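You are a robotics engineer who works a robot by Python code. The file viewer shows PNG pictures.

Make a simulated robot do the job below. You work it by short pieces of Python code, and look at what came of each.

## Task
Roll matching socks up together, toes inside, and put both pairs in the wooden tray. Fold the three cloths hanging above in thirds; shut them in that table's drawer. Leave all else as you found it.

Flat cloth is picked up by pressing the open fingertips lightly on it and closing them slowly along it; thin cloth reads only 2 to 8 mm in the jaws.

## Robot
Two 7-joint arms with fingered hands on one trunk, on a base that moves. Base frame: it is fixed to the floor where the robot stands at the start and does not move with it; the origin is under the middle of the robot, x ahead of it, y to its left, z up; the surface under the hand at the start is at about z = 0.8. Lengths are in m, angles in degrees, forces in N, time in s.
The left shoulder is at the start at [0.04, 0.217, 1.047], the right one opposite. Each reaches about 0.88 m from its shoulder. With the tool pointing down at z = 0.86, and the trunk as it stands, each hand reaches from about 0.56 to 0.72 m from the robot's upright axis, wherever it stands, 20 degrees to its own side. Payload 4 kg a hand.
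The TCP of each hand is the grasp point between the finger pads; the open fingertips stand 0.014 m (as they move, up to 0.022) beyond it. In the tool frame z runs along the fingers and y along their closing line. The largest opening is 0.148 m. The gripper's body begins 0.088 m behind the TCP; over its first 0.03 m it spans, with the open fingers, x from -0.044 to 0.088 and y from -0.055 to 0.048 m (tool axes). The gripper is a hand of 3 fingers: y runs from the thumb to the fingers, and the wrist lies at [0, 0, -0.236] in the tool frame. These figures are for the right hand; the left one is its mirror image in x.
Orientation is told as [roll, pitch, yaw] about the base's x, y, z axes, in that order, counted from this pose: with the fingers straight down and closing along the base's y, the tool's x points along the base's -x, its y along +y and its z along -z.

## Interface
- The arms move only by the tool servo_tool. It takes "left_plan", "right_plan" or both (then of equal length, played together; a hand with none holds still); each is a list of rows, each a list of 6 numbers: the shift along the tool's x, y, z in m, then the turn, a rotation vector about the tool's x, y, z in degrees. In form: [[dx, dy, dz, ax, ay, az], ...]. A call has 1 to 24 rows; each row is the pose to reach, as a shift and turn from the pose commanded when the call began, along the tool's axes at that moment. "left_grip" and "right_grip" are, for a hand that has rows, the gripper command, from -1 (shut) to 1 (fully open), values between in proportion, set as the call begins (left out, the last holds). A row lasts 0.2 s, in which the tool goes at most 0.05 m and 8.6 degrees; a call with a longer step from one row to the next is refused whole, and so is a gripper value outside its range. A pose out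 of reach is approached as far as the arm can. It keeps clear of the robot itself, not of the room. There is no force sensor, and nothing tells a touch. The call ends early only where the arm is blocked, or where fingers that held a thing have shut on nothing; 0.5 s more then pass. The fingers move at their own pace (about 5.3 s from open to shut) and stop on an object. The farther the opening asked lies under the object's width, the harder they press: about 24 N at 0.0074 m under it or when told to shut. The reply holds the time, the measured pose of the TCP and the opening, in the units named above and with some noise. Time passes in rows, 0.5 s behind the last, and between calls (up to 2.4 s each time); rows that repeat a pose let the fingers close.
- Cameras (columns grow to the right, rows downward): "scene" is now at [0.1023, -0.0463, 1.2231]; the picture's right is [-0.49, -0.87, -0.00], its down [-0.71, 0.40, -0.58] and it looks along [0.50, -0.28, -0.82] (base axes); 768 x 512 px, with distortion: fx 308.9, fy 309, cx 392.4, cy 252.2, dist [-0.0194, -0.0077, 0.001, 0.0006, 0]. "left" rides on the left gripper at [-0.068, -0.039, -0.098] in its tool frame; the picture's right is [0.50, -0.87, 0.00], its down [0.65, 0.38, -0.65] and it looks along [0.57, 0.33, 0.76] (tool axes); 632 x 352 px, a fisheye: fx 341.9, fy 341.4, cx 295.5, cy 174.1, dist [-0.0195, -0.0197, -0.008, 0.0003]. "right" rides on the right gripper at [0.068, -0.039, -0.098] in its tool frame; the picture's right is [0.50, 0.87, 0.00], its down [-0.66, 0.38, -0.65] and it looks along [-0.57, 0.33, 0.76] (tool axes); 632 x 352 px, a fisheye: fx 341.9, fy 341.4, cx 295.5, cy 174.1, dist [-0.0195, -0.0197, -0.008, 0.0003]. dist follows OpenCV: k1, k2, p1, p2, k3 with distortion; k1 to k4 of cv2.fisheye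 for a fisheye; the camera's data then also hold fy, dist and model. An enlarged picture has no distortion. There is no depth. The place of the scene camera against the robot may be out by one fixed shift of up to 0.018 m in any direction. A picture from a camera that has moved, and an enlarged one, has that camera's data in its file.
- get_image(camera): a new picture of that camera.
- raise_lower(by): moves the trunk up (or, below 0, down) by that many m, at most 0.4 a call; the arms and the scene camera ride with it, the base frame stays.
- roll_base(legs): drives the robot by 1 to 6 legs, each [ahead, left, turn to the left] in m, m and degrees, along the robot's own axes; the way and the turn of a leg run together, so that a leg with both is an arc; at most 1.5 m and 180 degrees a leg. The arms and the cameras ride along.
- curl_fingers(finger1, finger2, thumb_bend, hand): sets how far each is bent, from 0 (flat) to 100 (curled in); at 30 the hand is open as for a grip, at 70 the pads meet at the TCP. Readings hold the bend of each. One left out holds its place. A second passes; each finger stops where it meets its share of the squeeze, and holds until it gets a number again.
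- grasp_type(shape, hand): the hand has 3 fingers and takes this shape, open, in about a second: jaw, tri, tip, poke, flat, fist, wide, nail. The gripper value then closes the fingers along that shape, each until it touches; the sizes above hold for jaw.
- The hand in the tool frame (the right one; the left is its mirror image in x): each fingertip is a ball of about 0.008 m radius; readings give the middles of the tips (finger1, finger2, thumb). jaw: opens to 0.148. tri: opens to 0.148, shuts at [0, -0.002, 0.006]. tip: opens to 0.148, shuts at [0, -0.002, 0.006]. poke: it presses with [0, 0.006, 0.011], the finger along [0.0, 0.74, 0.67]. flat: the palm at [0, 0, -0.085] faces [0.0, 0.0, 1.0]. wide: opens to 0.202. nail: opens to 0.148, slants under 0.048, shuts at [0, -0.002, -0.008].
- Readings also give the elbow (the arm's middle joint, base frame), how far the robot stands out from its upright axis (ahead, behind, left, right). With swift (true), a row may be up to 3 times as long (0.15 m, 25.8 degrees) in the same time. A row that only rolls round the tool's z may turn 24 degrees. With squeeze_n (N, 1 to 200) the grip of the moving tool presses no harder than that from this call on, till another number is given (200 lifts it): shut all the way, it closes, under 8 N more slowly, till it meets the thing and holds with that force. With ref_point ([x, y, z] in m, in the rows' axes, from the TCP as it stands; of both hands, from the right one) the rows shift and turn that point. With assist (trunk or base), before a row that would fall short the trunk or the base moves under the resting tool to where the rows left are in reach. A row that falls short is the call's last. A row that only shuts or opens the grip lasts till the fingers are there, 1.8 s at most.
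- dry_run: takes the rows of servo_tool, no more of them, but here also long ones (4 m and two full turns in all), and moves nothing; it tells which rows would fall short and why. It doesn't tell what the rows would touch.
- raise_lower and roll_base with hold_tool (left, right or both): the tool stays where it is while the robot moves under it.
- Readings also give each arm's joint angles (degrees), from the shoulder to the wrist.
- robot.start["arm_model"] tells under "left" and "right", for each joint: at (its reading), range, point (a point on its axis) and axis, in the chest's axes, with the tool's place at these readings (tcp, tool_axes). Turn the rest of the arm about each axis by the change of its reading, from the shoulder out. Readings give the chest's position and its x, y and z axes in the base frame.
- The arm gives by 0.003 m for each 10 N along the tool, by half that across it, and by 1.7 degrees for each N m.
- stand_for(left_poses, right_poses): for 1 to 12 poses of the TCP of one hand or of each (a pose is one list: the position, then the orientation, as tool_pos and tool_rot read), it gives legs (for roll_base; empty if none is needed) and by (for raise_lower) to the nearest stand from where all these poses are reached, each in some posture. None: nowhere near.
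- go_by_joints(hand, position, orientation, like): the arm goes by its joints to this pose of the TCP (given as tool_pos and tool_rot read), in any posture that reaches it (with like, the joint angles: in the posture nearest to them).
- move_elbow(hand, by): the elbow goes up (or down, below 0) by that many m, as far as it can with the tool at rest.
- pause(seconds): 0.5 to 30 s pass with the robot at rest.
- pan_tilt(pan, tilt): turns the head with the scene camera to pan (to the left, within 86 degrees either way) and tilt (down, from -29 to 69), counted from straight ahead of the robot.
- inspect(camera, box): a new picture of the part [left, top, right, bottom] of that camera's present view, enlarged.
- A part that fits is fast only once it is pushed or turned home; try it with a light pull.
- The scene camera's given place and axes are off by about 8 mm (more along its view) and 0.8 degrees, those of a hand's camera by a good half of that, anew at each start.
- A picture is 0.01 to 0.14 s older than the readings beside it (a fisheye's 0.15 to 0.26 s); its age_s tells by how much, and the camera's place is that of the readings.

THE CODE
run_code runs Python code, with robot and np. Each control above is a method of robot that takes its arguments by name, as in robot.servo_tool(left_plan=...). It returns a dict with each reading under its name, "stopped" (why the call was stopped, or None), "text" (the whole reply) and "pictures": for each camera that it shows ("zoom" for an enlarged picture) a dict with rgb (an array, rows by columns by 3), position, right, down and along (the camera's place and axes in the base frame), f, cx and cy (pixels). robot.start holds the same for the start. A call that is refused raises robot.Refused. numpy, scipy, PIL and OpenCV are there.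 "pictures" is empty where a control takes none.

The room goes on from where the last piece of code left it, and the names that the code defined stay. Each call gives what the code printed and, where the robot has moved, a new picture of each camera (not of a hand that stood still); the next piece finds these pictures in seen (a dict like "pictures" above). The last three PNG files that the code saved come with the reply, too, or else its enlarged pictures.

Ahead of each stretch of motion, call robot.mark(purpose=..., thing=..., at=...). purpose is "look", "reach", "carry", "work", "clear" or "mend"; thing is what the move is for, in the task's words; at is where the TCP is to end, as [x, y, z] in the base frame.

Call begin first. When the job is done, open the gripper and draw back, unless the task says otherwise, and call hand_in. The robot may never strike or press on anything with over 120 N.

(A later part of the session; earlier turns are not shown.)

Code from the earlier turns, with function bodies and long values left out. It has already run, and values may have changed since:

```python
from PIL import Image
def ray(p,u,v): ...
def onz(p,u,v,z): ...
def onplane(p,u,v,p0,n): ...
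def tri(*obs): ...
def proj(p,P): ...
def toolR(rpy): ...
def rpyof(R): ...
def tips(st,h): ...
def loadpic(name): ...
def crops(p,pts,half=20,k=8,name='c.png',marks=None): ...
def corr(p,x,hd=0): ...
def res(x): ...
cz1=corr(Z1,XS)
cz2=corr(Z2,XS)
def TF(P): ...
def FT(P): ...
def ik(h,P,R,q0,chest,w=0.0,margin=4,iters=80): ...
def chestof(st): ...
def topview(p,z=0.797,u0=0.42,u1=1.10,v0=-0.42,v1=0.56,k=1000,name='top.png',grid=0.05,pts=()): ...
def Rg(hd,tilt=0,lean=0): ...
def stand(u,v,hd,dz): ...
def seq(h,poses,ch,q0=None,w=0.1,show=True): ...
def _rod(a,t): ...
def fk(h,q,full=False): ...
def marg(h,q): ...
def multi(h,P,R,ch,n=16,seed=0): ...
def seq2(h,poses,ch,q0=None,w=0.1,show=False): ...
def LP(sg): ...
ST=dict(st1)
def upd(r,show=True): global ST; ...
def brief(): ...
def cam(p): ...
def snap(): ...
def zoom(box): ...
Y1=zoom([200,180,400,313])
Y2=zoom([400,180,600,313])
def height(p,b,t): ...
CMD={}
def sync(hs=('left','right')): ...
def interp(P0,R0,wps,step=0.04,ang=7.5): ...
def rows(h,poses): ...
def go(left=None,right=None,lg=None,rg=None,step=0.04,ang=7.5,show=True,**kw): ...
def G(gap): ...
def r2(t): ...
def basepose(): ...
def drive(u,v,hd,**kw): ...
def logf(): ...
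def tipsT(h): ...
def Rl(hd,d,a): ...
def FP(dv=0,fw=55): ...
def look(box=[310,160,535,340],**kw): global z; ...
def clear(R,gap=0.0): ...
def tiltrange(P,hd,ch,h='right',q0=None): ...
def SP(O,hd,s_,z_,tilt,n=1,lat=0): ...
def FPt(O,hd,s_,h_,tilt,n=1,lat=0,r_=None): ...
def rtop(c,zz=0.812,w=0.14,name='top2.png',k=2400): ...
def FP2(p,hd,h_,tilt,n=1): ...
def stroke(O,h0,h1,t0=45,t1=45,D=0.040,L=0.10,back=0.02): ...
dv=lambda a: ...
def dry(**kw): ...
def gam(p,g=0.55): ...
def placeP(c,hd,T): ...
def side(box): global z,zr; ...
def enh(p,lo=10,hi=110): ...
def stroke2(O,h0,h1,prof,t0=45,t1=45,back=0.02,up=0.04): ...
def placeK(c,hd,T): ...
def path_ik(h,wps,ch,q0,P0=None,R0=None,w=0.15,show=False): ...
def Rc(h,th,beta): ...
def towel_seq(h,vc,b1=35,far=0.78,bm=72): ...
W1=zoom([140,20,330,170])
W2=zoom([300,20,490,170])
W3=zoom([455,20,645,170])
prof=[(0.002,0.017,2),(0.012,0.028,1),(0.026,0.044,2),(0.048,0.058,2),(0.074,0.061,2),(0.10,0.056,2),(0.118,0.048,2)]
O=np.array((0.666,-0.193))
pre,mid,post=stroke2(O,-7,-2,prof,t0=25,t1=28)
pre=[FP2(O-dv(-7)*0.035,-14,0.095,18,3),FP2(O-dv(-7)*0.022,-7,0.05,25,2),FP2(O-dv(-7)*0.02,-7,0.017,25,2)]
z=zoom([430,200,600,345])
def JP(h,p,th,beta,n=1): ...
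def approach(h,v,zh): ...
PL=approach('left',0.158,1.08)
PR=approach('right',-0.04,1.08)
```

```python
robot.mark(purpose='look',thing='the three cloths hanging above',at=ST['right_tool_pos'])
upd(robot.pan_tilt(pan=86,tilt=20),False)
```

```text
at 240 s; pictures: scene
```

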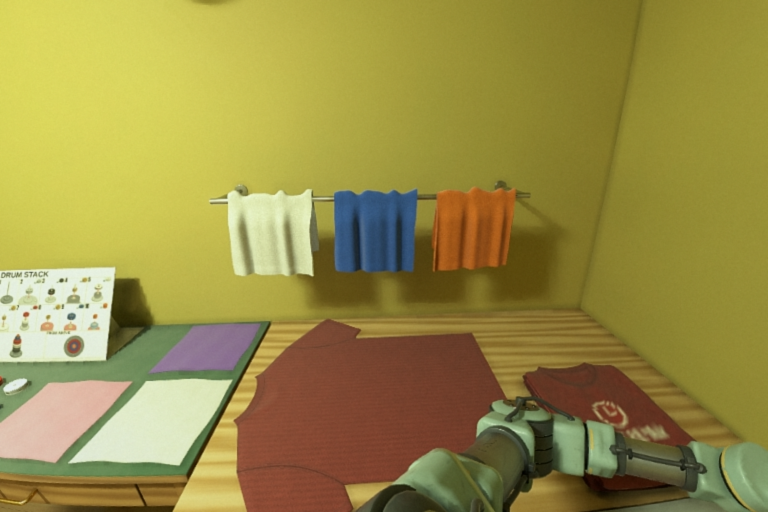

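```python
robot.mark(purpose='reach',thing='green cloth',at=list(FT([0.95,-0.04,1.10])))
upd(robot.pan_tilt(pan=0,tilt=42),False)
go(left=PL[2:],right=PR[2:])
HL=robot.get_image(camera='left')['pictures']['left'];HR=robot.get_image(camera='right')['pictures']['right']
W4=zoom([290,130,480,257]);Image.fromarray(W4['rgb']).save('w4.png')
```

```text
t 244.4 stopped None base [0.158 0.048] -0.5 chest z 1.1962
  left [0.8841 0.162  1.0571] [-111.7, -18.5, 14.4] gap 0.069 [69.0, 69.0, 35.0] q [  40   18  -21   68  -53   39 -130] el [0.45 0.37 0.95]
  right [ 0.8831 -0.0437  1.0578] [-111.4, 18.3, 91.9] gap 0.068 [69.0, 69.0, 36.0] q [  41   15  -22   68  -55   38 -128] el [ 0.45 -0.25  0.95]
  err {'left': array([-0.0001, -0.    ,  0.0007]), 'right': array([-0.001 ,  0.0003,  0.0014])}
at 244 s; pictures: scene, right, left, w4.png
```

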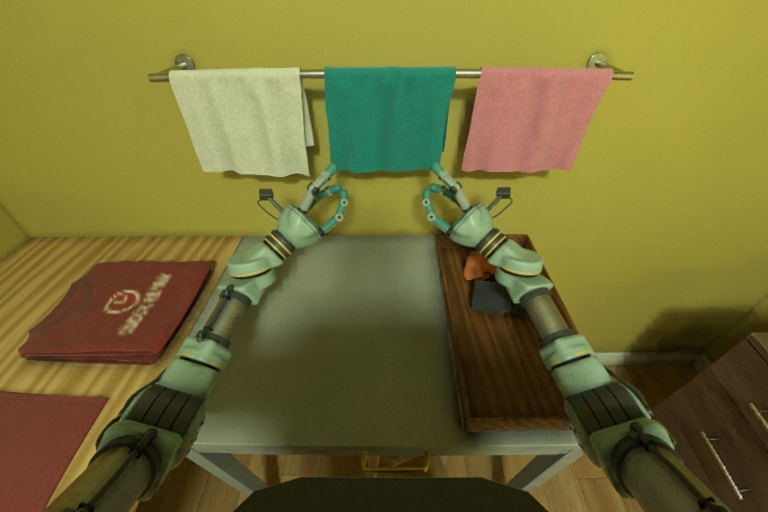

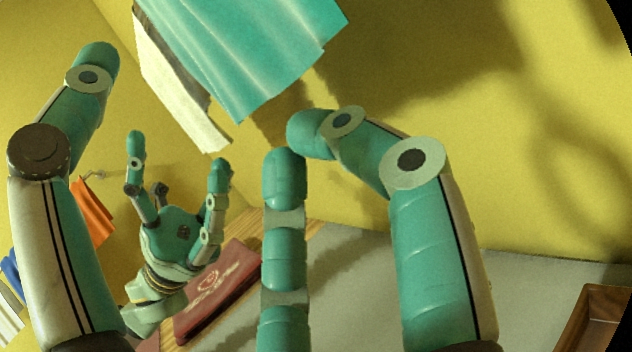

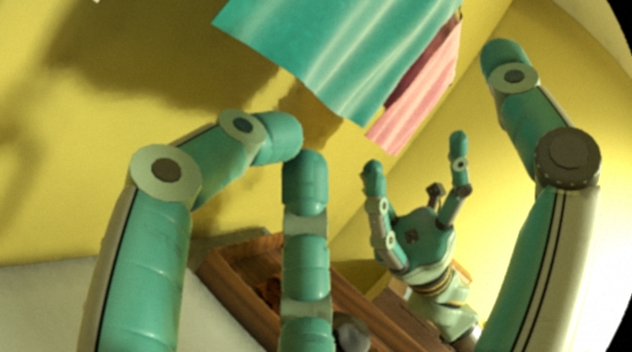

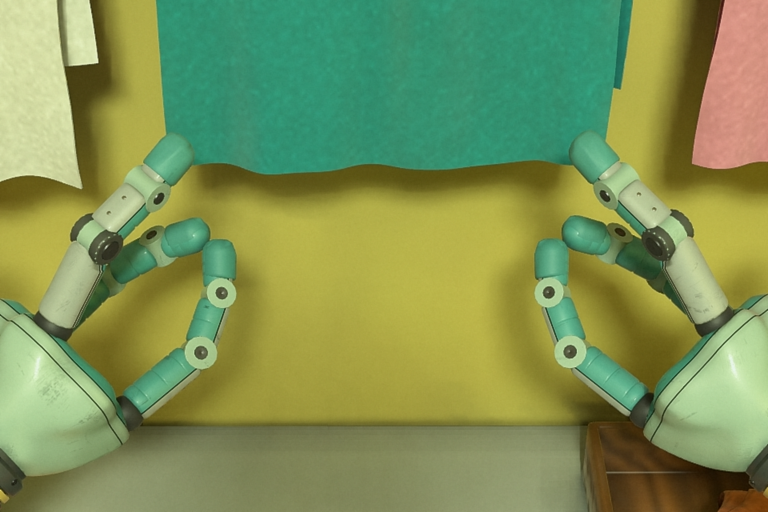

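```python
for nm,obs in [('gl',[(HL,212,24),(HR,238,123)]),('gl',[(HL,212,24),(HR,238,123),(W2,166,443)]),('gr',[(HR,348,22),(HL,363,127)]),('gr',[(HR,348,22),(HL,363,127),(W2,541,439)]),('wl',[(HR,205,153),(W1,268,446)]),('wr',[(HR,229,143),(W1,629,467)]),('pl',[(HL,365,134),(W3,97,445)]),('pr',[(HL,391,156),(W3,468,441)])]:
    x,e=tri(*obs);print(nm,TF(x),e)
for h in('left','right'): print(tipsT(h),proj(W4,tips(ST,h)))
```

```text
gl [0.9411 0.1801 1.0827] [0.0028, 0.0028]
gl [0.9408 0.1772 1.0809] [0.0026, 0.0046, 0.0042]
gr [ 0.9302 -0.0591  1.0884] [0.0003, 0.0003]
gr [ 0.9286 -0.0624  1.0868] [0.0014, 0.0031, 0.0037]
wl [0.9375 0.4632 1.0827] [0.0026, 0.0026]
wr [0.9289 0.2238 1.0714] [0.0035, 0.0035]
pl [ 0.9357 -0.1143  1.0818] [0.0039, 0.0039]
pr [ 0.9295 -0.3556  1.0851] [0.0033, 0.0033]
[[0.8962 0.1649 1.058 ]
 [0.8861 0.1523 1.0516]
 [0.8506 0.1579 1.1287]] [[182.8812 234.0138]
 [205.3565 254.0307]
 [165.7797 150.823 ]]
[[ 0.8943 -0.0464  1.0588]
 [ 0.8841 -0.0328  1.053 ]
 [ 0.8506 -0.0407  1.1291]] [[573.7962 231.9358]
 [549.4634 251.3854]
 [583.079  147.5025]]
at 244 s; pictures: none, as the robot has not moved
```

```python
def hook(h,c,inw=0.02,th=120,b=38):
    sg=-1 if h=='right' else 1;u,v,zz=c;v=v-sg*inw
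    return [JP(h,[u-0.01,v,zz-0.026],th,b,2),JP(h,[u+0.021,v,zz-0.023],th,b,2),JP(h,[u+0.021,v,zz+0.015],th,b,3),JP(h,[u+0.003,v,zz+0.016],th,b,2)]
PL=hook('left',(0.941,0.178,1.081));PR=hook('right',(0.930,-0.061,1.086))
assert 'every row' in dry(left=PL,right=PR)
go(left=PL,right=PR)
W4=zoom([290,110,480,237]);Image.fromarray(W4['rgb']).save('w4.png')
```

```text
['every row is in reach']
t 247.4 stopped None base [0.158 0.048] -0.5 chest z 1.1962
  left [0.9375 0.1616 1.0993] [-114.5, -18.0, 18.9] gap 0.069 [69.0, 69.0, 35.0] q [  50   12  -18   54  -53   41 -136] el [0.49 0.33 0.99]
  right [ 0.9259 -0.0443  1.1041] [-114.2, 17.9, 87.4] gap 0.068 [69.0, 69.0, 36.0] q [  48   11  -19   60  -55   37 -131] el [ 0.49 -0.23  0.98]
  err {'left': array([-0.0004, -0.    ,  0.0012]), 'right': array([-0.001 ,  0.0004,  0.001 ])}
at 247 s; pictures: scene, right, left, w4.png
```

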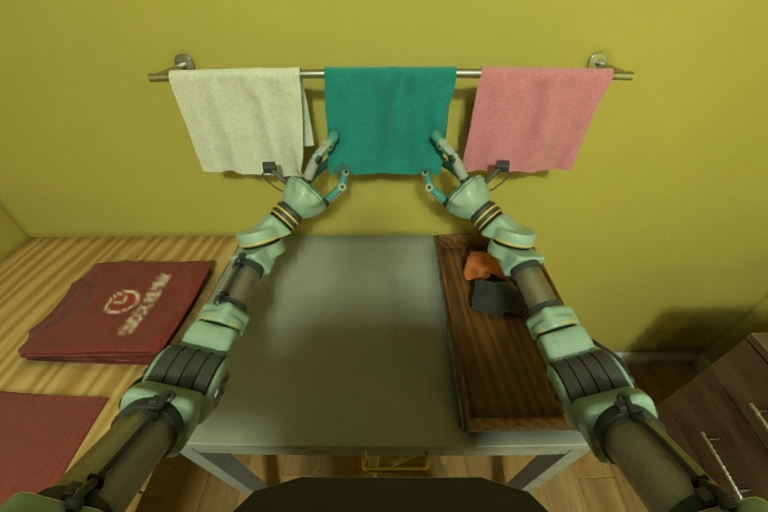

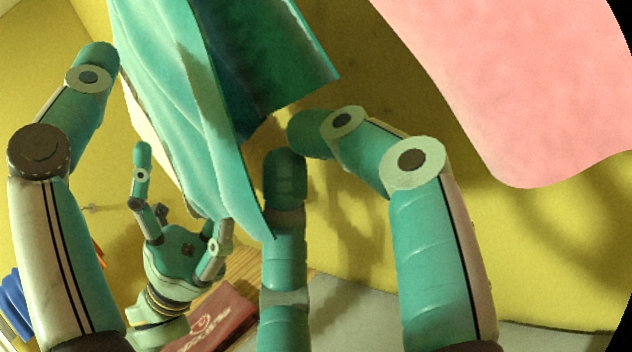

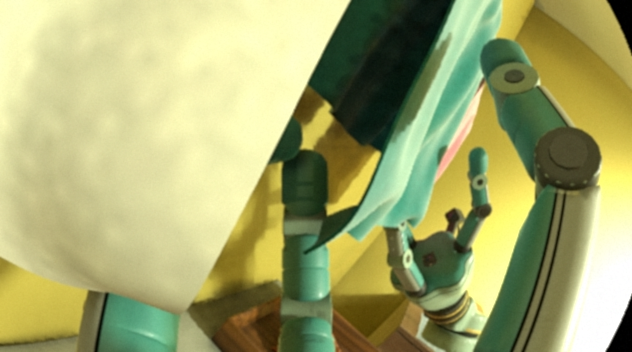

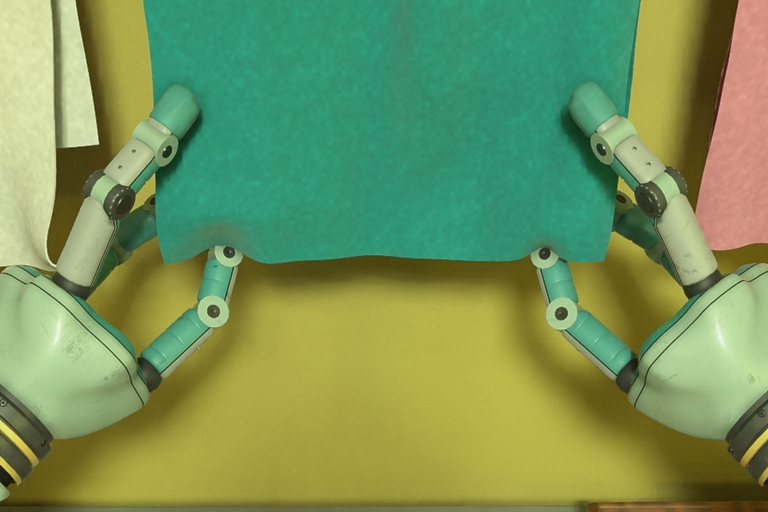

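```python
upd(robot.curl_fingers(finger1=70,finger2=70,thumb_bend=72,hand='left'),False)
upd(robot.curl_fingers(finger1=70,finger2=70,thumb_bend=72,hand='right'))
def both(u,zz,th,b,n=1,vc=None,hw=None):
    vc=VC if vc is None else vc;hw=HW if hw is None else hw
    return JP('left',[u,vc+hw,zz],th,b,n),JP('right',[u,vc-hw,zz],th,b,n)
def go2(seq,**kw):
    L=[a for a,b in seq];R=[b for a,b in seq]
    # equal row counts per segment so that the hands keep in step
    cl,cr=CMD['left'],CMD['right'];L2=[];R2=[]
    for a,b in zip(L,R):
        pa=interp(*cl,[a]);pb=interp(*cr,[b]);n=max(len(pa),len(pb))
        L2.append((a[0],a[1],n));R2.append((b[0],b[1],n));cl,cr=pa[-1],pb[-1]
    assert 'every row' in dry(left=L2,right=R2)
    return go(left=L2,right=R2,**kw)
VC=0.0585;HW=0.098
robot.mark(purpose='carry',thing='green cloth',at=list(FT([0.62,-0.04,1.15])))
go2([both(0.90,1.11,118,45,2),both(0.84,1.13,112,55,3)],lg=-1,rg=-1)
W4=zoom([260,60,520,233]);Image.fromarray(W4['rgb']).save('w4.png')
```

```text
t 250.2 stopped None base [0.158 0.048] -0.5 chest z 1.1962
  left [0.9374 0.1616 1.0994] [-114.5, -18.0, 18.9] gap 0.0011 [69.0, 69.0, 70.0] q [  50   12  -18   54  -53   41 -136] el [0.49 0.33 0.99]
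  right [ 0.9258 -0.0443  1.1042] [-114.2, 17.9, 87.4] gap 0.0013 [69.0, 69.0, 70.0] q [  48   11  -19   60  -55   37 -131] el [ 0.49 -0.23  0.98]
['every row is in reach']
t 252.1 stopped None base [0.158 0.048] -0.5 chest z 1.1962
  left [0.8344 0.1616 1.1337] [-103.0, -17.8, 0.0] gap 0.0 [70.0, 70.0, 70.0] q [ 49  34 -36  84 -56  34 -99] el [0.45 0.46 1.01]
  right [ 0.8341 -0.0443  1.1338] [-103.0, 18.0, 106.1] gap 0.0 [71.0, 70.0, 69.0] q [ 50  32 -37  84 -59  33 -98] el [ 0.46 -0.34  1.01]
  err {'left': array([-0.0009,  0.0002,  0.0013]), 'right': array([-0.0012,  0.0001,  0.0014])}
at 252 s; pictures: scene, right, left, w4.png
```

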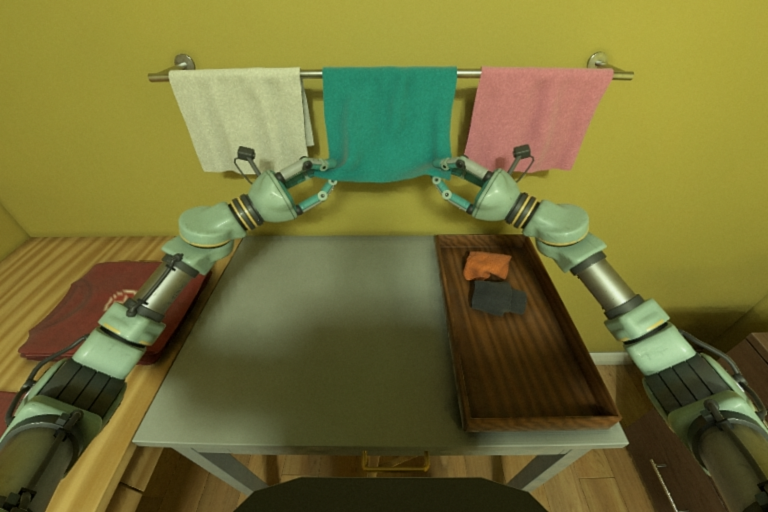

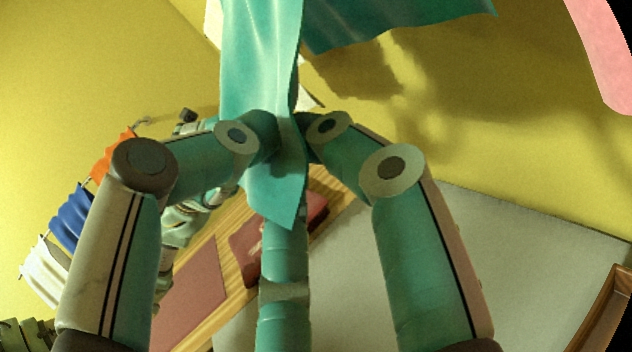

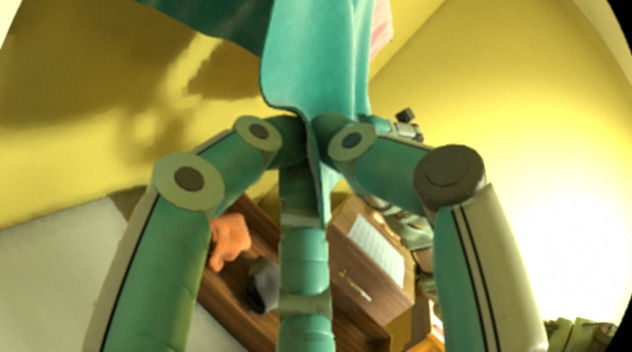

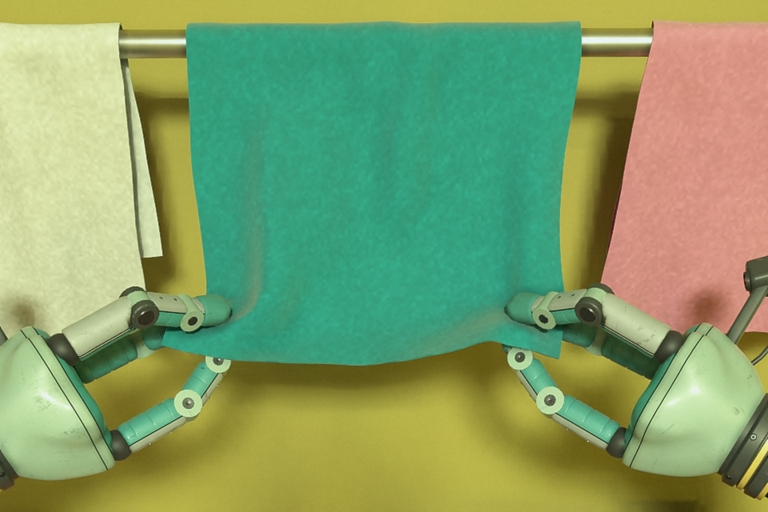

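```python
HW=0.099
go2([both(0.75,1.135,88,66,4),both(0.66,1.125,50,68,5),both(0.61,1.10,30,64,3)])
z=zoom([230,200,540,450]);Image.fromarray(z['rgb']).save('z.png')
```

```text
['every row is in reach']
t 257.3 stopped None base [0.158 0.048] -0.5 chest z 1.1964
  left [0.6116 0.1625 1.1048] [-52.5, 51.0, 7.4] gap 0.0 [71.0, 69.0, 70.0] q [ 84  66 -82 122 -64  37   8] el [0.38 0.59 1.18]
  right [ 0.6114 -0.0462  1.1052] [-52.6, -51.0, 98.8] gap 0.0 [71.0, 70.0, 69.0] q [ 86  63 -85 123 -66  35  12] el [ 0.39 -0.48  1.19]
  err {'left': array([-0.0006, -0.0004,  0.0005]), 'right': array([-0.0007, -0.0003,  0.0009])}
at 257 s; pictures: scene, right, left, z.png
```

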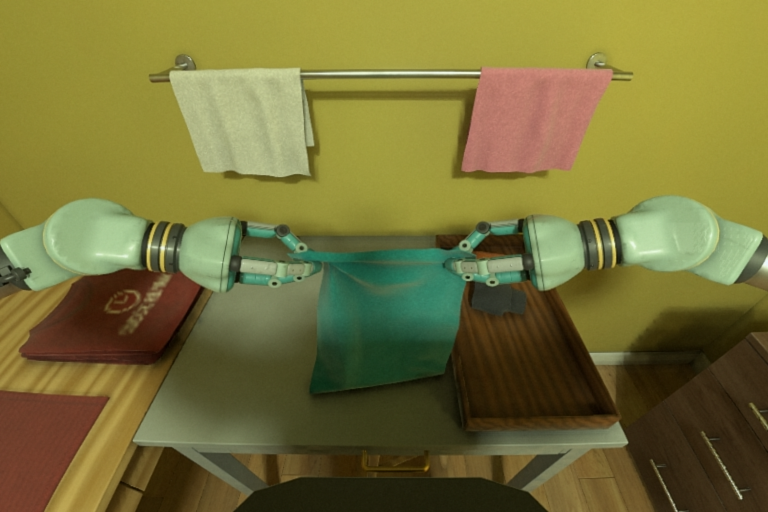

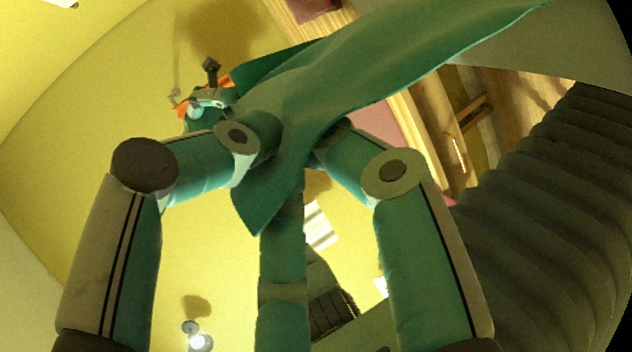

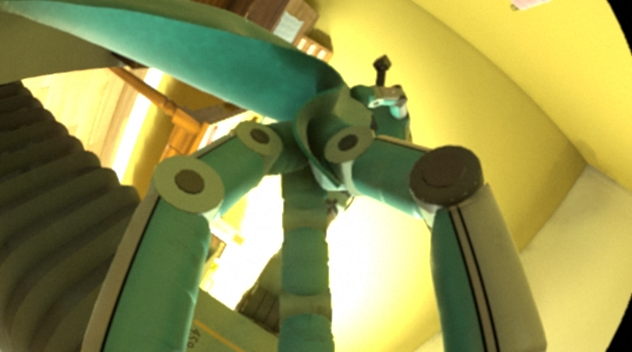

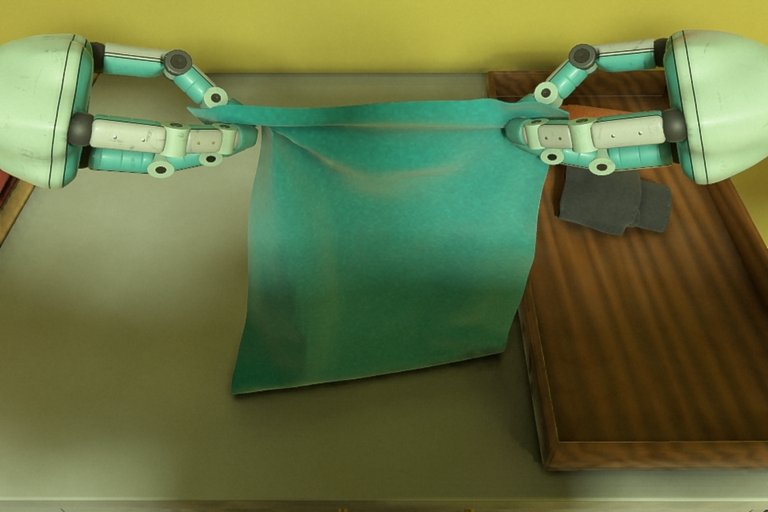

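```python
print([np.round(TF(onz(z,u,v,0.802)),3) for u,v in[(233,393),(505,351)]])
go2([both(0.635,1.16,30,62,2),both(0.68,1.20,32,60,3),both(0.735,1.195,34,58,4)])
z=zoom([250,130,530,420]);Image.fromarray(z['rgb']).save('z.png')
```

```text
[array([0.564, 0.201, 0.802]), array([ 0.604, -0.062,  0.802])]
['every row is in reach']
t 262.2 stopped None base [0.158 0.048] -0.5 chest z 1.1953
  left [0.7359 0.1621 1.2005] [-52.1, 44.7, 10.8] gap 0.0 [71.0, 69.0, 70.0] q [ 98  52 -81  96 -67  55   2] el [0.45 0.53 1.23]
  right [ 0.7354 -0.0461  1.2005] [-52.1, -44.7, 95.3] gap 0.0 [71.0, 70.0, 69.0] q [ 99  49 -83  96 -66  53   4] el [ 0.46 -0.42  1.24]
  err {'left': array([-0.0006, -0.0005,  0.0006]), 'right': array([-0.0011, -0.0005,  0.0006])}
at 262 s; pictures: scene, right, left, z.png
```

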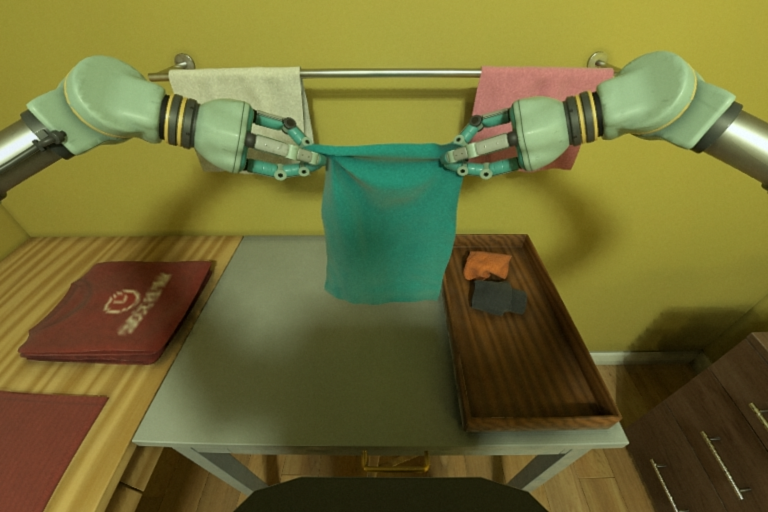

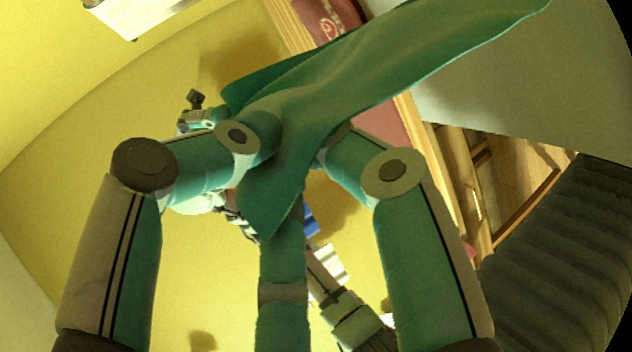

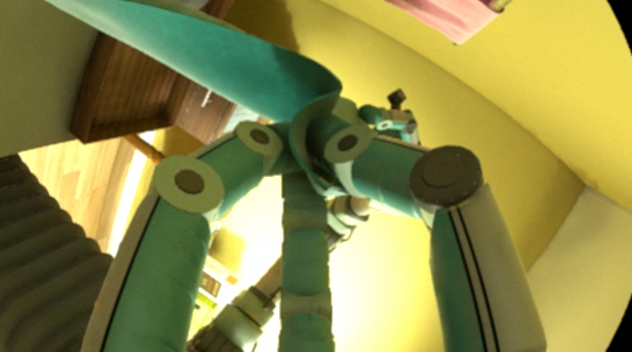

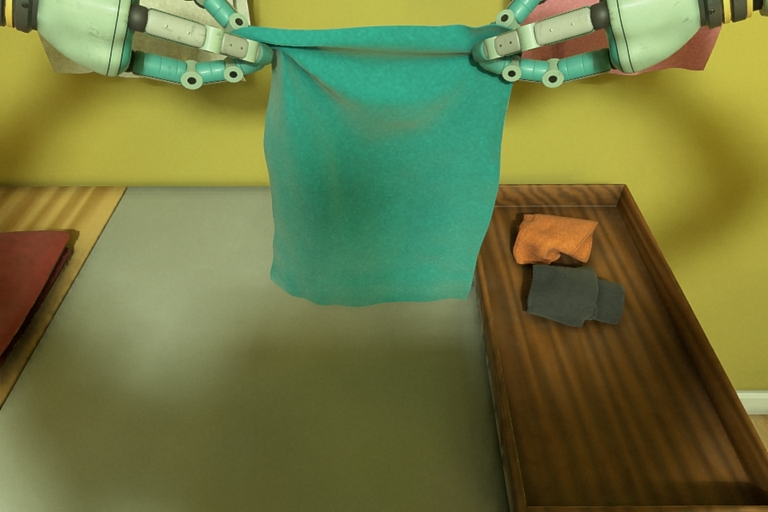

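```python
z=zoom([250,130,530,420]);Image.fromarray(z['rgb']).save('z.png')
HR=robot.get_image(camera='right')['pictures']['right'];HL=robot.get_image(camera='left')['pictures']['left']
Image.fromarray(HR['rgb']).save('zr.png')
n=FT([1,0,0])
for uu in(0.72,0.74,0.76,0.78): print(uu,[np.round(TF(onplane(z,u,v,n*uu,n)),3) for u,v in[(271,280),(370,305),(470,297),(370,27)]])
print(tipsT('left'),tipsT('right'))
```

```text
0.72 [array([0.72 , 0.177, 0.927]), array([0.72 , 0.064, 0.88 ]), array([ 0.72 , -0.056,  0.894]), array([0.72 , 0.055, 1.225])]
0.74 [array([0.74 , 0.184, 0.904]), array([0.74 , 0.065, 0.855]), array([ 0.74 , -0.061,  0.87 ]), array([0.74 , 0.055, 1.216])]
0.76 [array([0.76 , 0.19 , 0.882]), array([0.76 , 0.066, 0.831]), array([ 0.76 , -0.066,  0.846]), array([0.76 , 0.056, 1.208])]
0.78 [array([0.78 , 0.197, 0.859]), array([0.78 , 0.067, 0.806]), array([ 0.78 , -0.07 ,  0.822]), array([0.78 , 0.057, 1.2  ])]
[[0.7356 0.1575 1.1953]
 [0.7317 0.1517 1.1994]
 [0.7437 0.1578 1.2015]] [[ 0.7351 -0.0425  1.1943]
 [ 0.7316 -0.0354  1.2007]
 [ 0.7449 -0.0402  1.2032]]
at 265 s; pictures: z.png, zr.png
```

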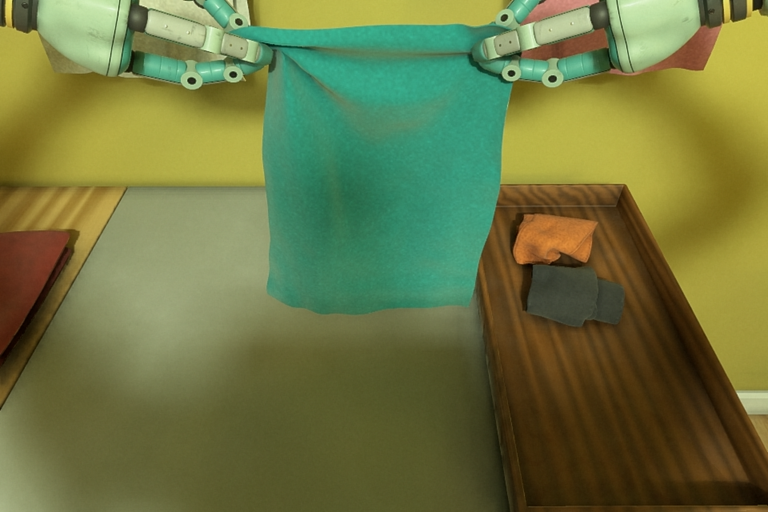

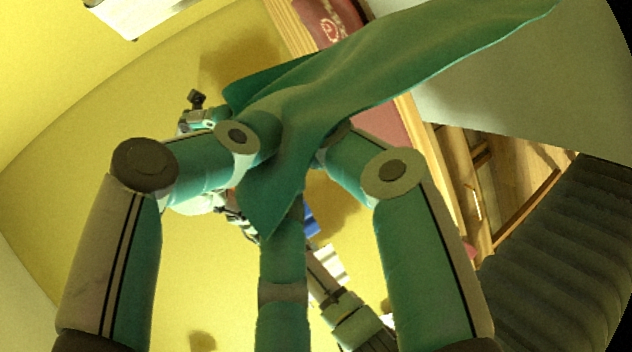

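```python
def handpts(h,gap=0.0):
    f=min(gap/0.044,1.6);sx=1 if h=='right' else -1;o=[]
    for d in([0,-1],[0.866,0.5],[-0.866,0.5]):
        for (r_,z_),rad in(((0.041+0.016*f,-0.036-0.004*f),0.013),((0.024+0.02*f,-0.010-0.001*f),0.012),((0.008+gap/2,0.006),0.008),((0.04,-0.09),0.018)):
            o.append((d[0]*r_,d[1]*r_,z_,rad))
    o+=[(sx*0.072,-0.041,-0.104,0.022),(sx*0.05,-0.029,-0.112,0.01),(0,0,-0.11,0.05),(0,0,-0.17,0.04),(0,0,-0.236,0.065)]
    return np.array(o)
BOX={'tray':([0.50,-0.345,0.8],[1.005,-0.081,0.851]),'shirts':([0.53,0.525,0.8],[0.95,0.85,0.85])}
def clearance(h,wps,gap=0.0,boxes=None):
    H=handpts(h,gap);out={}
    for P,R in interp(*CMD[h],wps,0.02,5):
        Q=TF(P+H[:,:3]@R.T)
        out['table']=min(out.get('table',9),(Q[:,2]-H[:,3]).min()-0.8)
        for k,(a,b) in (boxes or BOX).items():
            d=np.linalg.norm(np.maximum(np.maximum(np.array(a)-Q,Q-np.array(b)),0),axis=1)-H[:,3];out[k]=min(out.get(k,9),d.min())
    return {k:round(float(v),3) for k,v in out.items()}
VC=0.083
lay=[both(0.768,1.178,32,56,3,vc=0.078),both(0.76,1.152,30,55,2),both(0.705,1.10,24,52,4),both(0.625,1.025,14,48,5),both(0.555,0.958,5,42,5),both(0.515,0.915,-3,36,3)]
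fold=[both(0.535,0.888,-15,28,3),both(0.575,0.858,-28,18,3),both(0.608,0.826,-35,10,3)]
for i,h in enumerate(('left','right')): print(clearance(h,[x[i] for x in lay+fold]))
print(dry(left=[x[0] for x in lay+fold],right=[x[1] for x in lay+fold])[:30])
robot.mark(purpose='work',thing='green cloth',at=list(FT(fold[-1][1][0])))
go2(lay)
z=zoom([250,250,530,460]);Image.fromarray(z['rgb']).save('z.png')
topview(z,z=0.801,name='top1.png',u0=0.46,u1=0.86,v0=-0.12,v1=0.28,k=2000,grid=0.05)
```

```text
{'table': 0.011, 'tray': 0.223, 'shirts': 0.222}
{'table': 0.011, 'tray': 0.006, 'shirts': 0.501}
['every row is in reach']
every row is in reach
left fin
['every row is in reach']
t 271.2 stopped None base [0.158 0.048] -0.5 chest z 1.1962
  left [0.5187 0.1853 0.9195] [3.6, 36.0, 55.0] gap 0.0 [71.0, 69.0, 70.0] q [  88   60 -107  130  -97   52   48] el [0.41 0.57 1.18]
  right [ 0.5183 -0.0201  0.9207] [3.8, -35.9, 51.1] gap 0.0 [71.0, 70.0, 69.0] q [  93   47 -112  130 -103   45   66] el [ 0.47 -0.42  1.2 ]
  err {'left': array([-0.0005, -0.0002, -0.0001]), 'right': array([-0.001 , -0.0006,  0.0011])}
at 271 s; pictures: scene, right, left, z.png, top1.png
```

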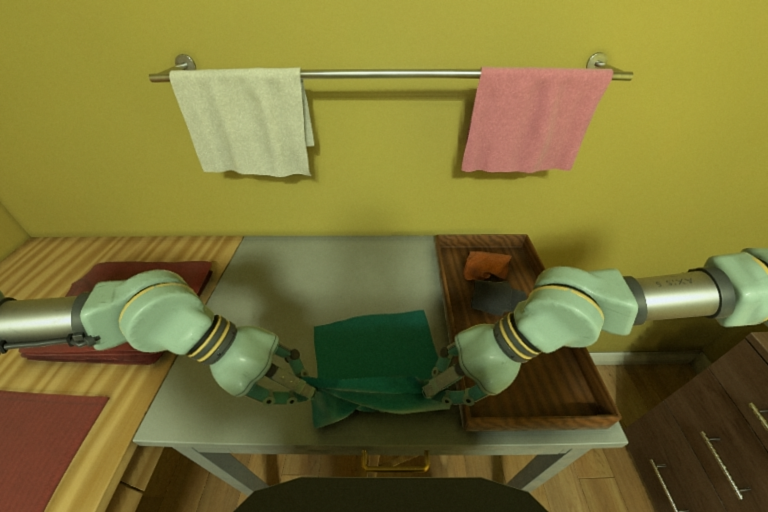

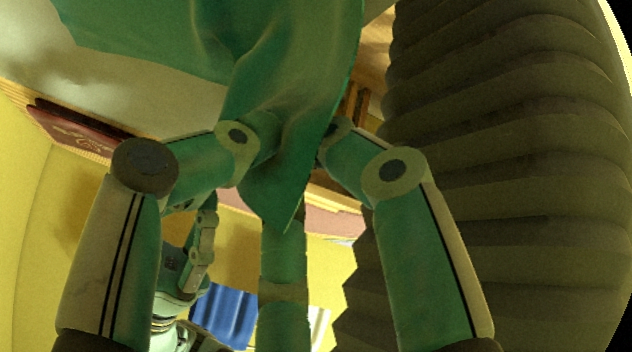

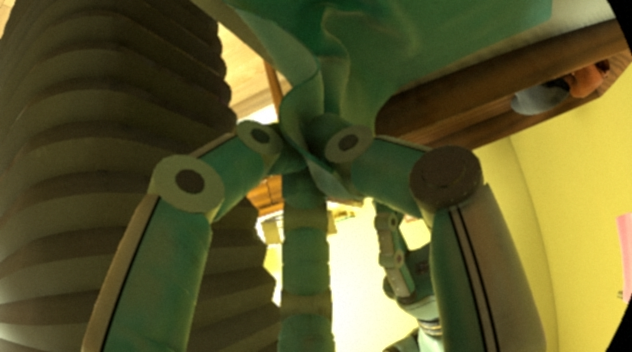

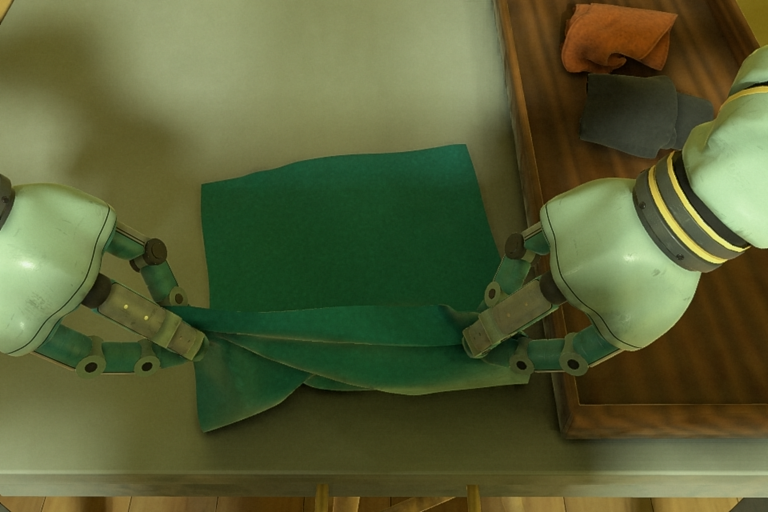

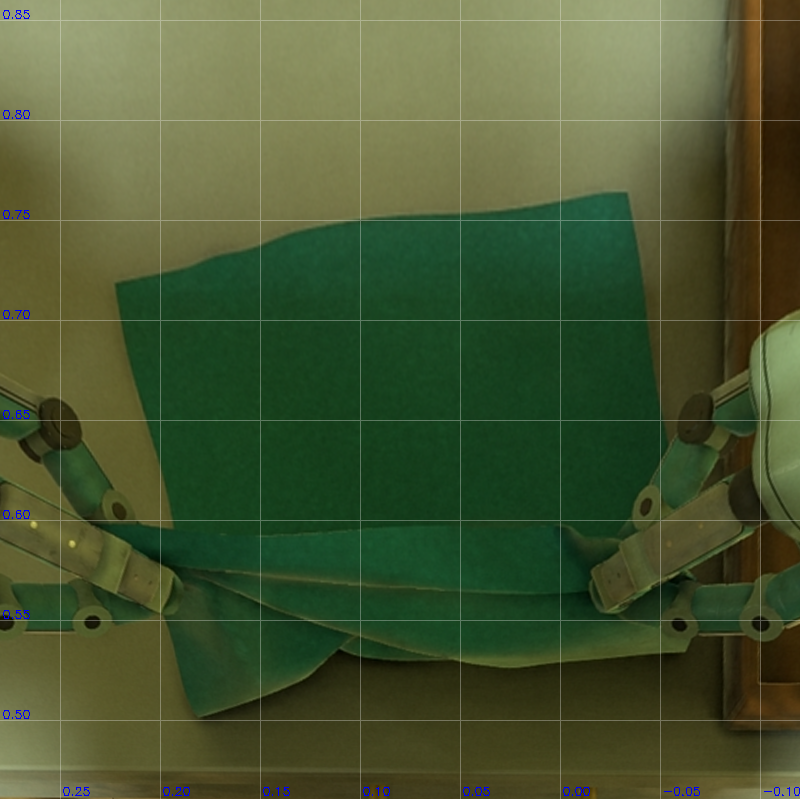

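```python
robot.mark(purpose='mend',thing='green cloth',at=list(FT([0.64,-0.015,1.085])))
VC=0.09;HW=0.105
go2([both(0.60,1.02,10,46,4),both(0.70,1.13,24,52,4),both(0.79,1.185,32,54,4),both(0.835,1.185,34,52,3),both(0.83,1.155,32,52,2),both(0.78,1.11,28,52,3),both(0.70,1.095,22,52,4),both(0.645,1.085,18,50,3)])
z=zoom([250,200,530,460]);Image.fromarray(z['rgb']).save('z.png')
HR=robot.get_image(camera='right')['pictures']['right']
```

```text
['every row is in reach']
t 277.8 stopped None base [0.158 0.048] -0.5 chest z 1.1991
  left [0.6474 0.1994 1.089 ] [-27.0, 46.7, 32.7] gap 0.0 [71.0, 69.0, 70.0] q [ 96  63 -91 113 -74  54  18] el [0.4  0.58 1.22]
  right [ 0.647  -0.0191  1.0908] [-27.3, -46.8, 73.6] gap 0.0 [71.0, 70.0, 69.0] q [ 99  52 -96 116 -81  44  36] el [ 0.44 -0.44  1.24]
  err {'left': array([-0.0002, -0.0002, -0.0009]), 'right': array([-0.0006,  0.0005,  0.0009])}
at 278 s; pictures: scene, right, left, z.png
```

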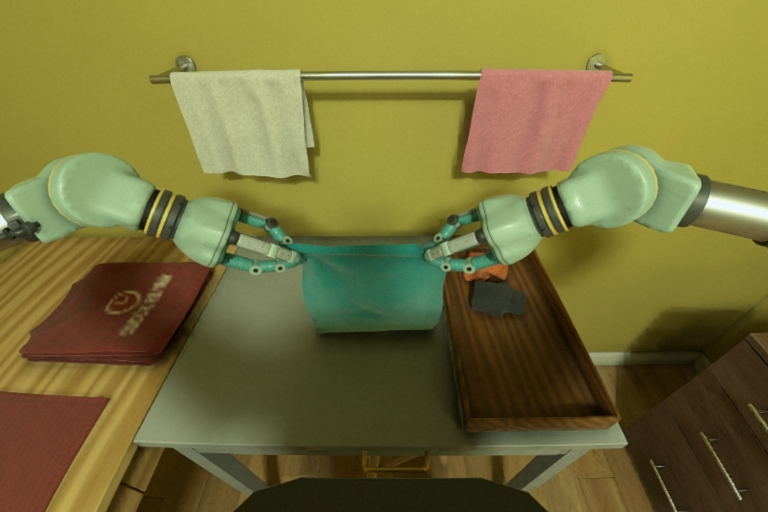

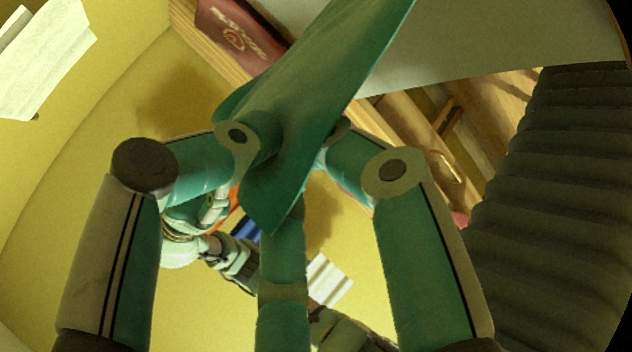

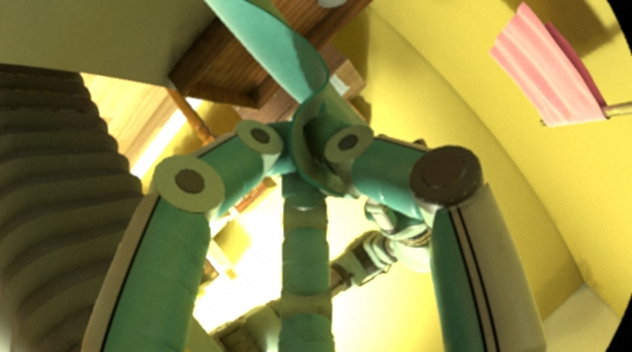

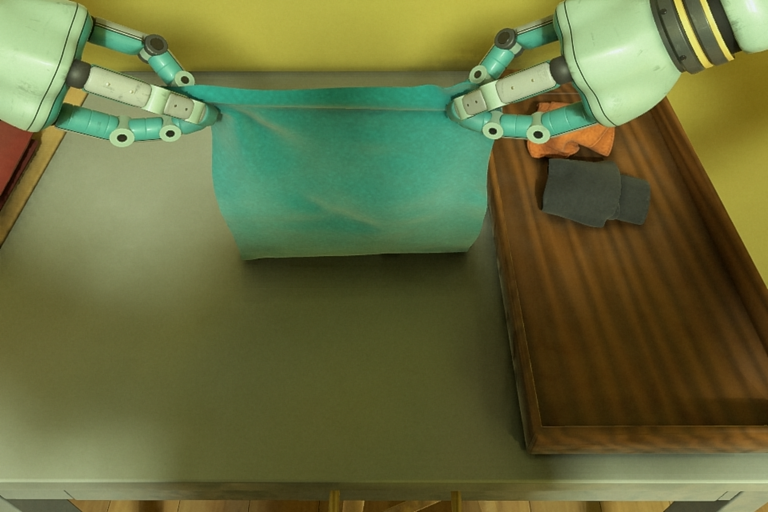

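```python
import inspect as _i
brief()
```

```text
t 277.8 stopped None base [0.158 0.048] -0.5 chest z 1.1991
  left [0.6474 0.1994 1.089 ] [-27.0, 46.7, 32.7] gap 0.0 [71.0, 69.0, 70.0] q [ 96  63 -91 113 -74  54  18] el [0.4  0.58 1.22]
  right [ 0.647  -0.0191  1.0908] [-27.3, -46.8, 73.6] gap 0.0 [71.0, 70.0, 69.0] q [ 99  52 -96 116 -81  44  36] el [ 0.44 -0.44  1.24]
at 278 s; pictures: none, as the robot has not moved
```

```python
robot.mark(purpose='carry',thing='green cloth',at=list(FT([0.515,VC,0.915])))
go2([both(0.60,1.02,12,47),both(0.555,0.958,5,42),both(0.515,0.915,-3,36)])
p=snap();topview(p,z=0.802,u0=0.42,u1=0.95,v0=-0.2,v1=0.4,k=1400,name='top.png')
```

```text
['every row is in reach']
t 280.0 stopped None base [0.158 0.048] -0.5 chest z 1.1972
  left [0.5185 0.1975 0.9198] [3.5, 36.2, 54.9] gap 0.0 [72.0, 69.0, 70.0] q [  88   62 -106  129  -95   53   44] el [0.4  0.58 1.18]
  right [ 0.5181 -0.0193  0.921 ] [3.8, -36.1, 51.0] gap 0.0 [71.0, 70.0, 69.0] q [  93   47 -112  130 -103   44   67] el [ 0.47 -0.42  1.2 ]
  err {'left': array([-0.0007, -0.001 ,  0.0002]), 'right': array([-0.0011, -0.0007,  0.0014])}
at 280 s; pictures: scene, right, left, top.png
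```

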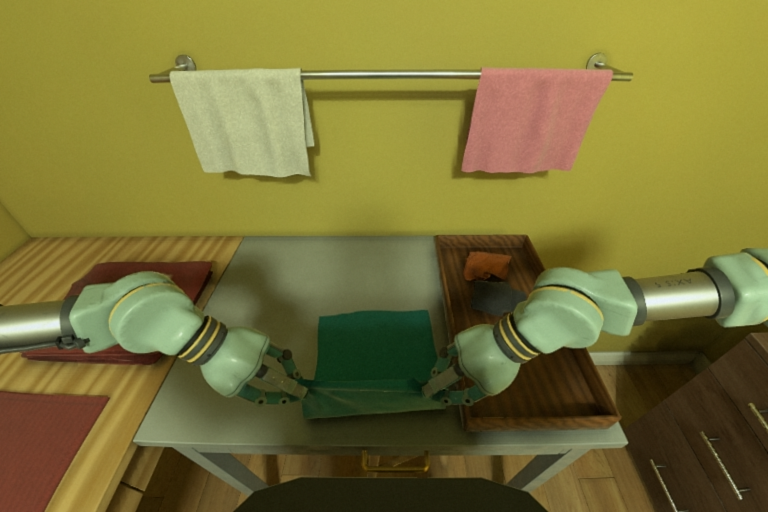

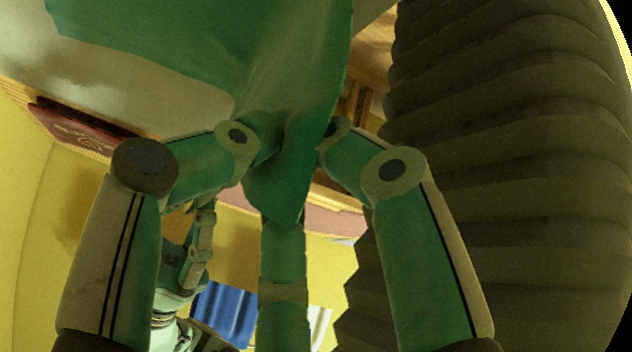

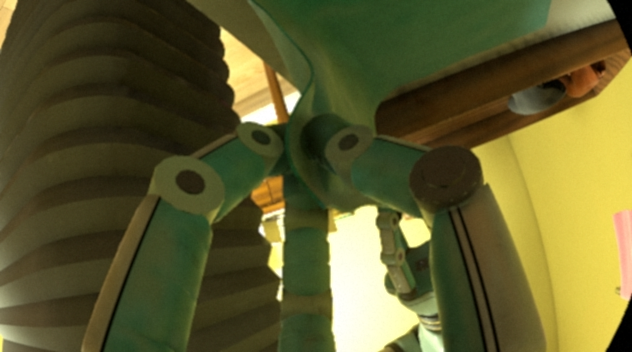

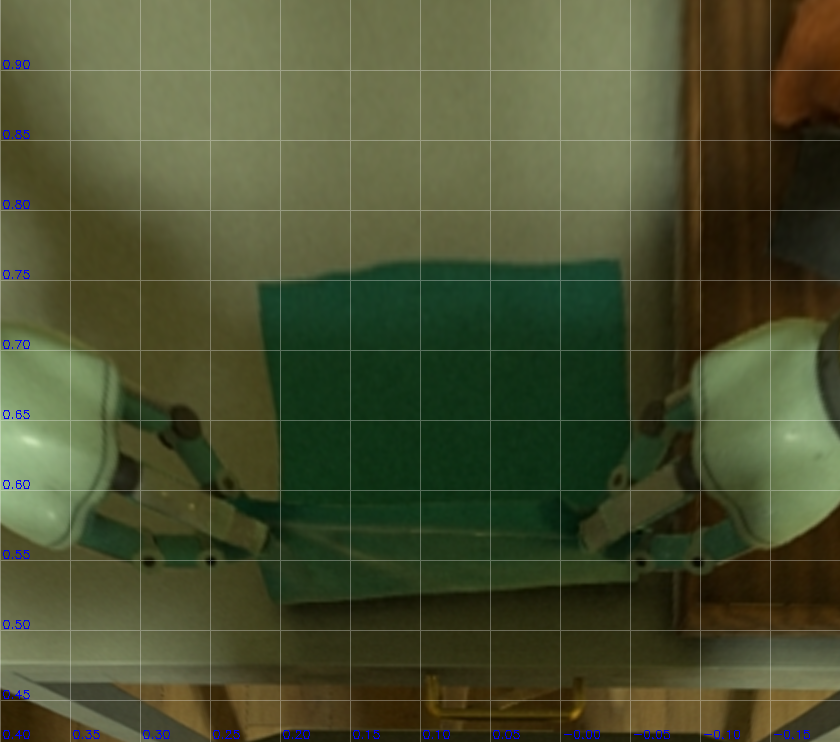

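```python
def bs(u,zz,th,b,sk=0,n=1,vc=None,hw=None):
    vc=VC if vc is None else vc;hw=HW if hw is None else hw
    return JP('left',[u-sk,vc+hw,zz],th,b,n),JP('right',[u+sk,vc-hw,zz],th,b,n)
seq=[bs(0.535,0.888,-15,28,0.003),bs(0.575,0.858,-28,18,0.006),bs(0.605,0.828,-35,10,0.007)]
print(BOX)
print(clearance('left',[a for a,b in seq]),clearance('right',[b for a,b in seq]))
robot.mark(purpose='work',thing='green cloth',at=list(FT([0.605,VC,0.828])))
go2(seq)
p=snap();topview(p,z=0.802,u0=0.42,u1=0.95,v0=-0.2,v1=0.4,k=1400,name='top.png')
```

```text
{'tray': ([0.5, -0.345, 0.8], [1.005, -0.081, 0.851]), 'shirts': ([0.53, 0.525, 0.8], [0.95, 0.85, 0.85])}
{'table': 0.013, 'tray': 0.237, 'shirts': 0.21} {'table': 0.013, 'tray': 0.008, 'shirts': 0.5}
['every row is in reach']
t 282.0 stopped None base [0.158 0.048] -0.5 chest z 1.1967
  left [0.604  0.1943 0.8313] [35.4, 8.5, 58.7] gap 0.0 [72.0, 69.0, 70.0] q [  86   25 -118   72  -80   95   10] el [0.54 0.39 1.16]
  right [ 0.6172 -0.0145  0.8316] [35.6, -8.4, 47.3] gap 0.0 [71.0, 70.0, 69.0] q [  86   12 -120   62  -74   95   10] el [ 0.56 -0.22  1.16]
  err {'left': array([-0.0007, -0.0017,  0.0008]), 'right': array([-0.0015,  0.0016,  0.0011])}
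at 282 s; pictures: scene, right, left, top.png
```

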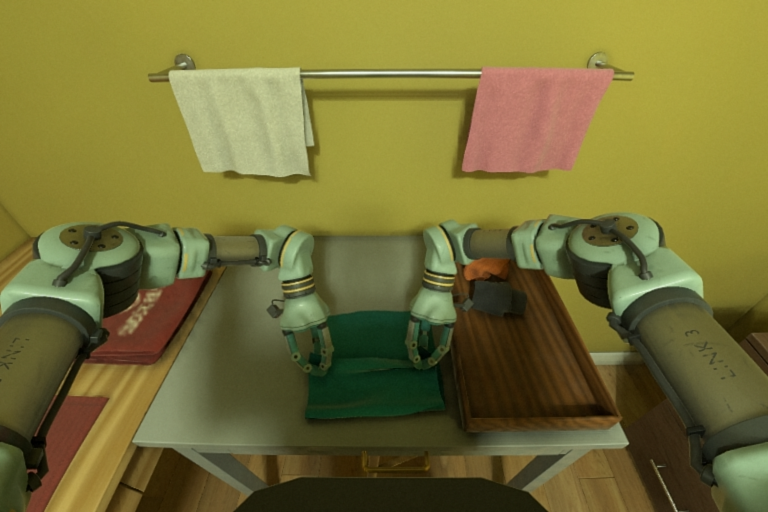

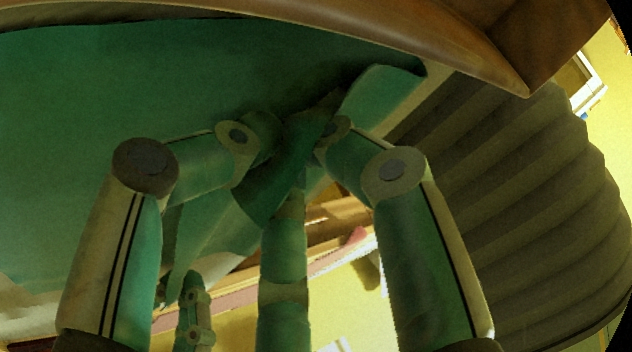

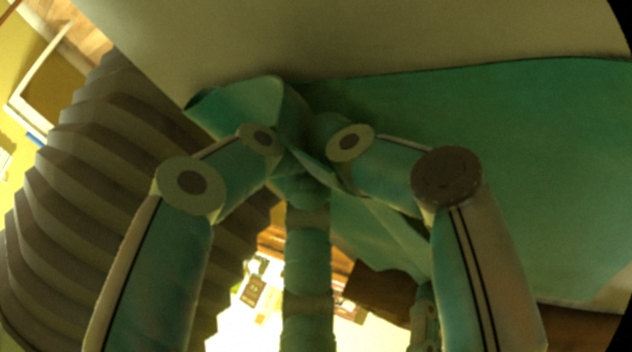

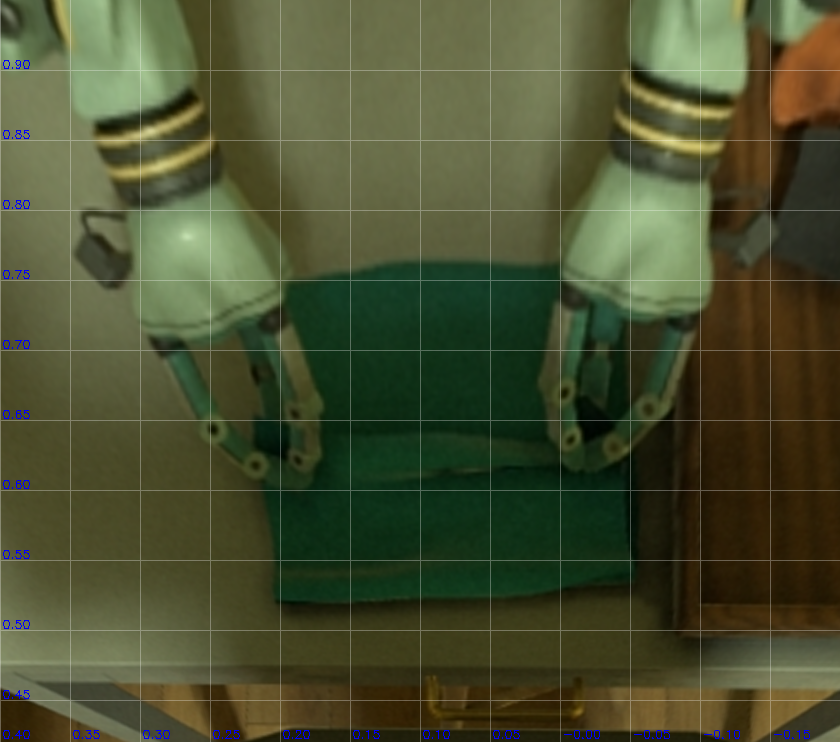

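```python
z=zoom([280,290,480,430]);Image.fromarray(gam(z['rgb']) if 'gam' in globals() else z['rgb']).save('z.png')
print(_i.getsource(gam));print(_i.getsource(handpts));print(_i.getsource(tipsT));print(tipsT('left'),tipsT('right'))
```

```text
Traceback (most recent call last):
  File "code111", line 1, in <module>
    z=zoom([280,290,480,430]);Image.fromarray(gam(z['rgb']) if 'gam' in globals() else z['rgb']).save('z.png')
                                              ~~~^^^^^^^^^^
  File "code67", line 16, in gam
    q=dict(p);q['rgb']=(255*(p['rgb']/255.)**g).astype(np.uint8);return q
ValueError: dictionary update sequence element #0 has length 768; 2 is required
at 282 s; pictures: 355_zoom.png
```

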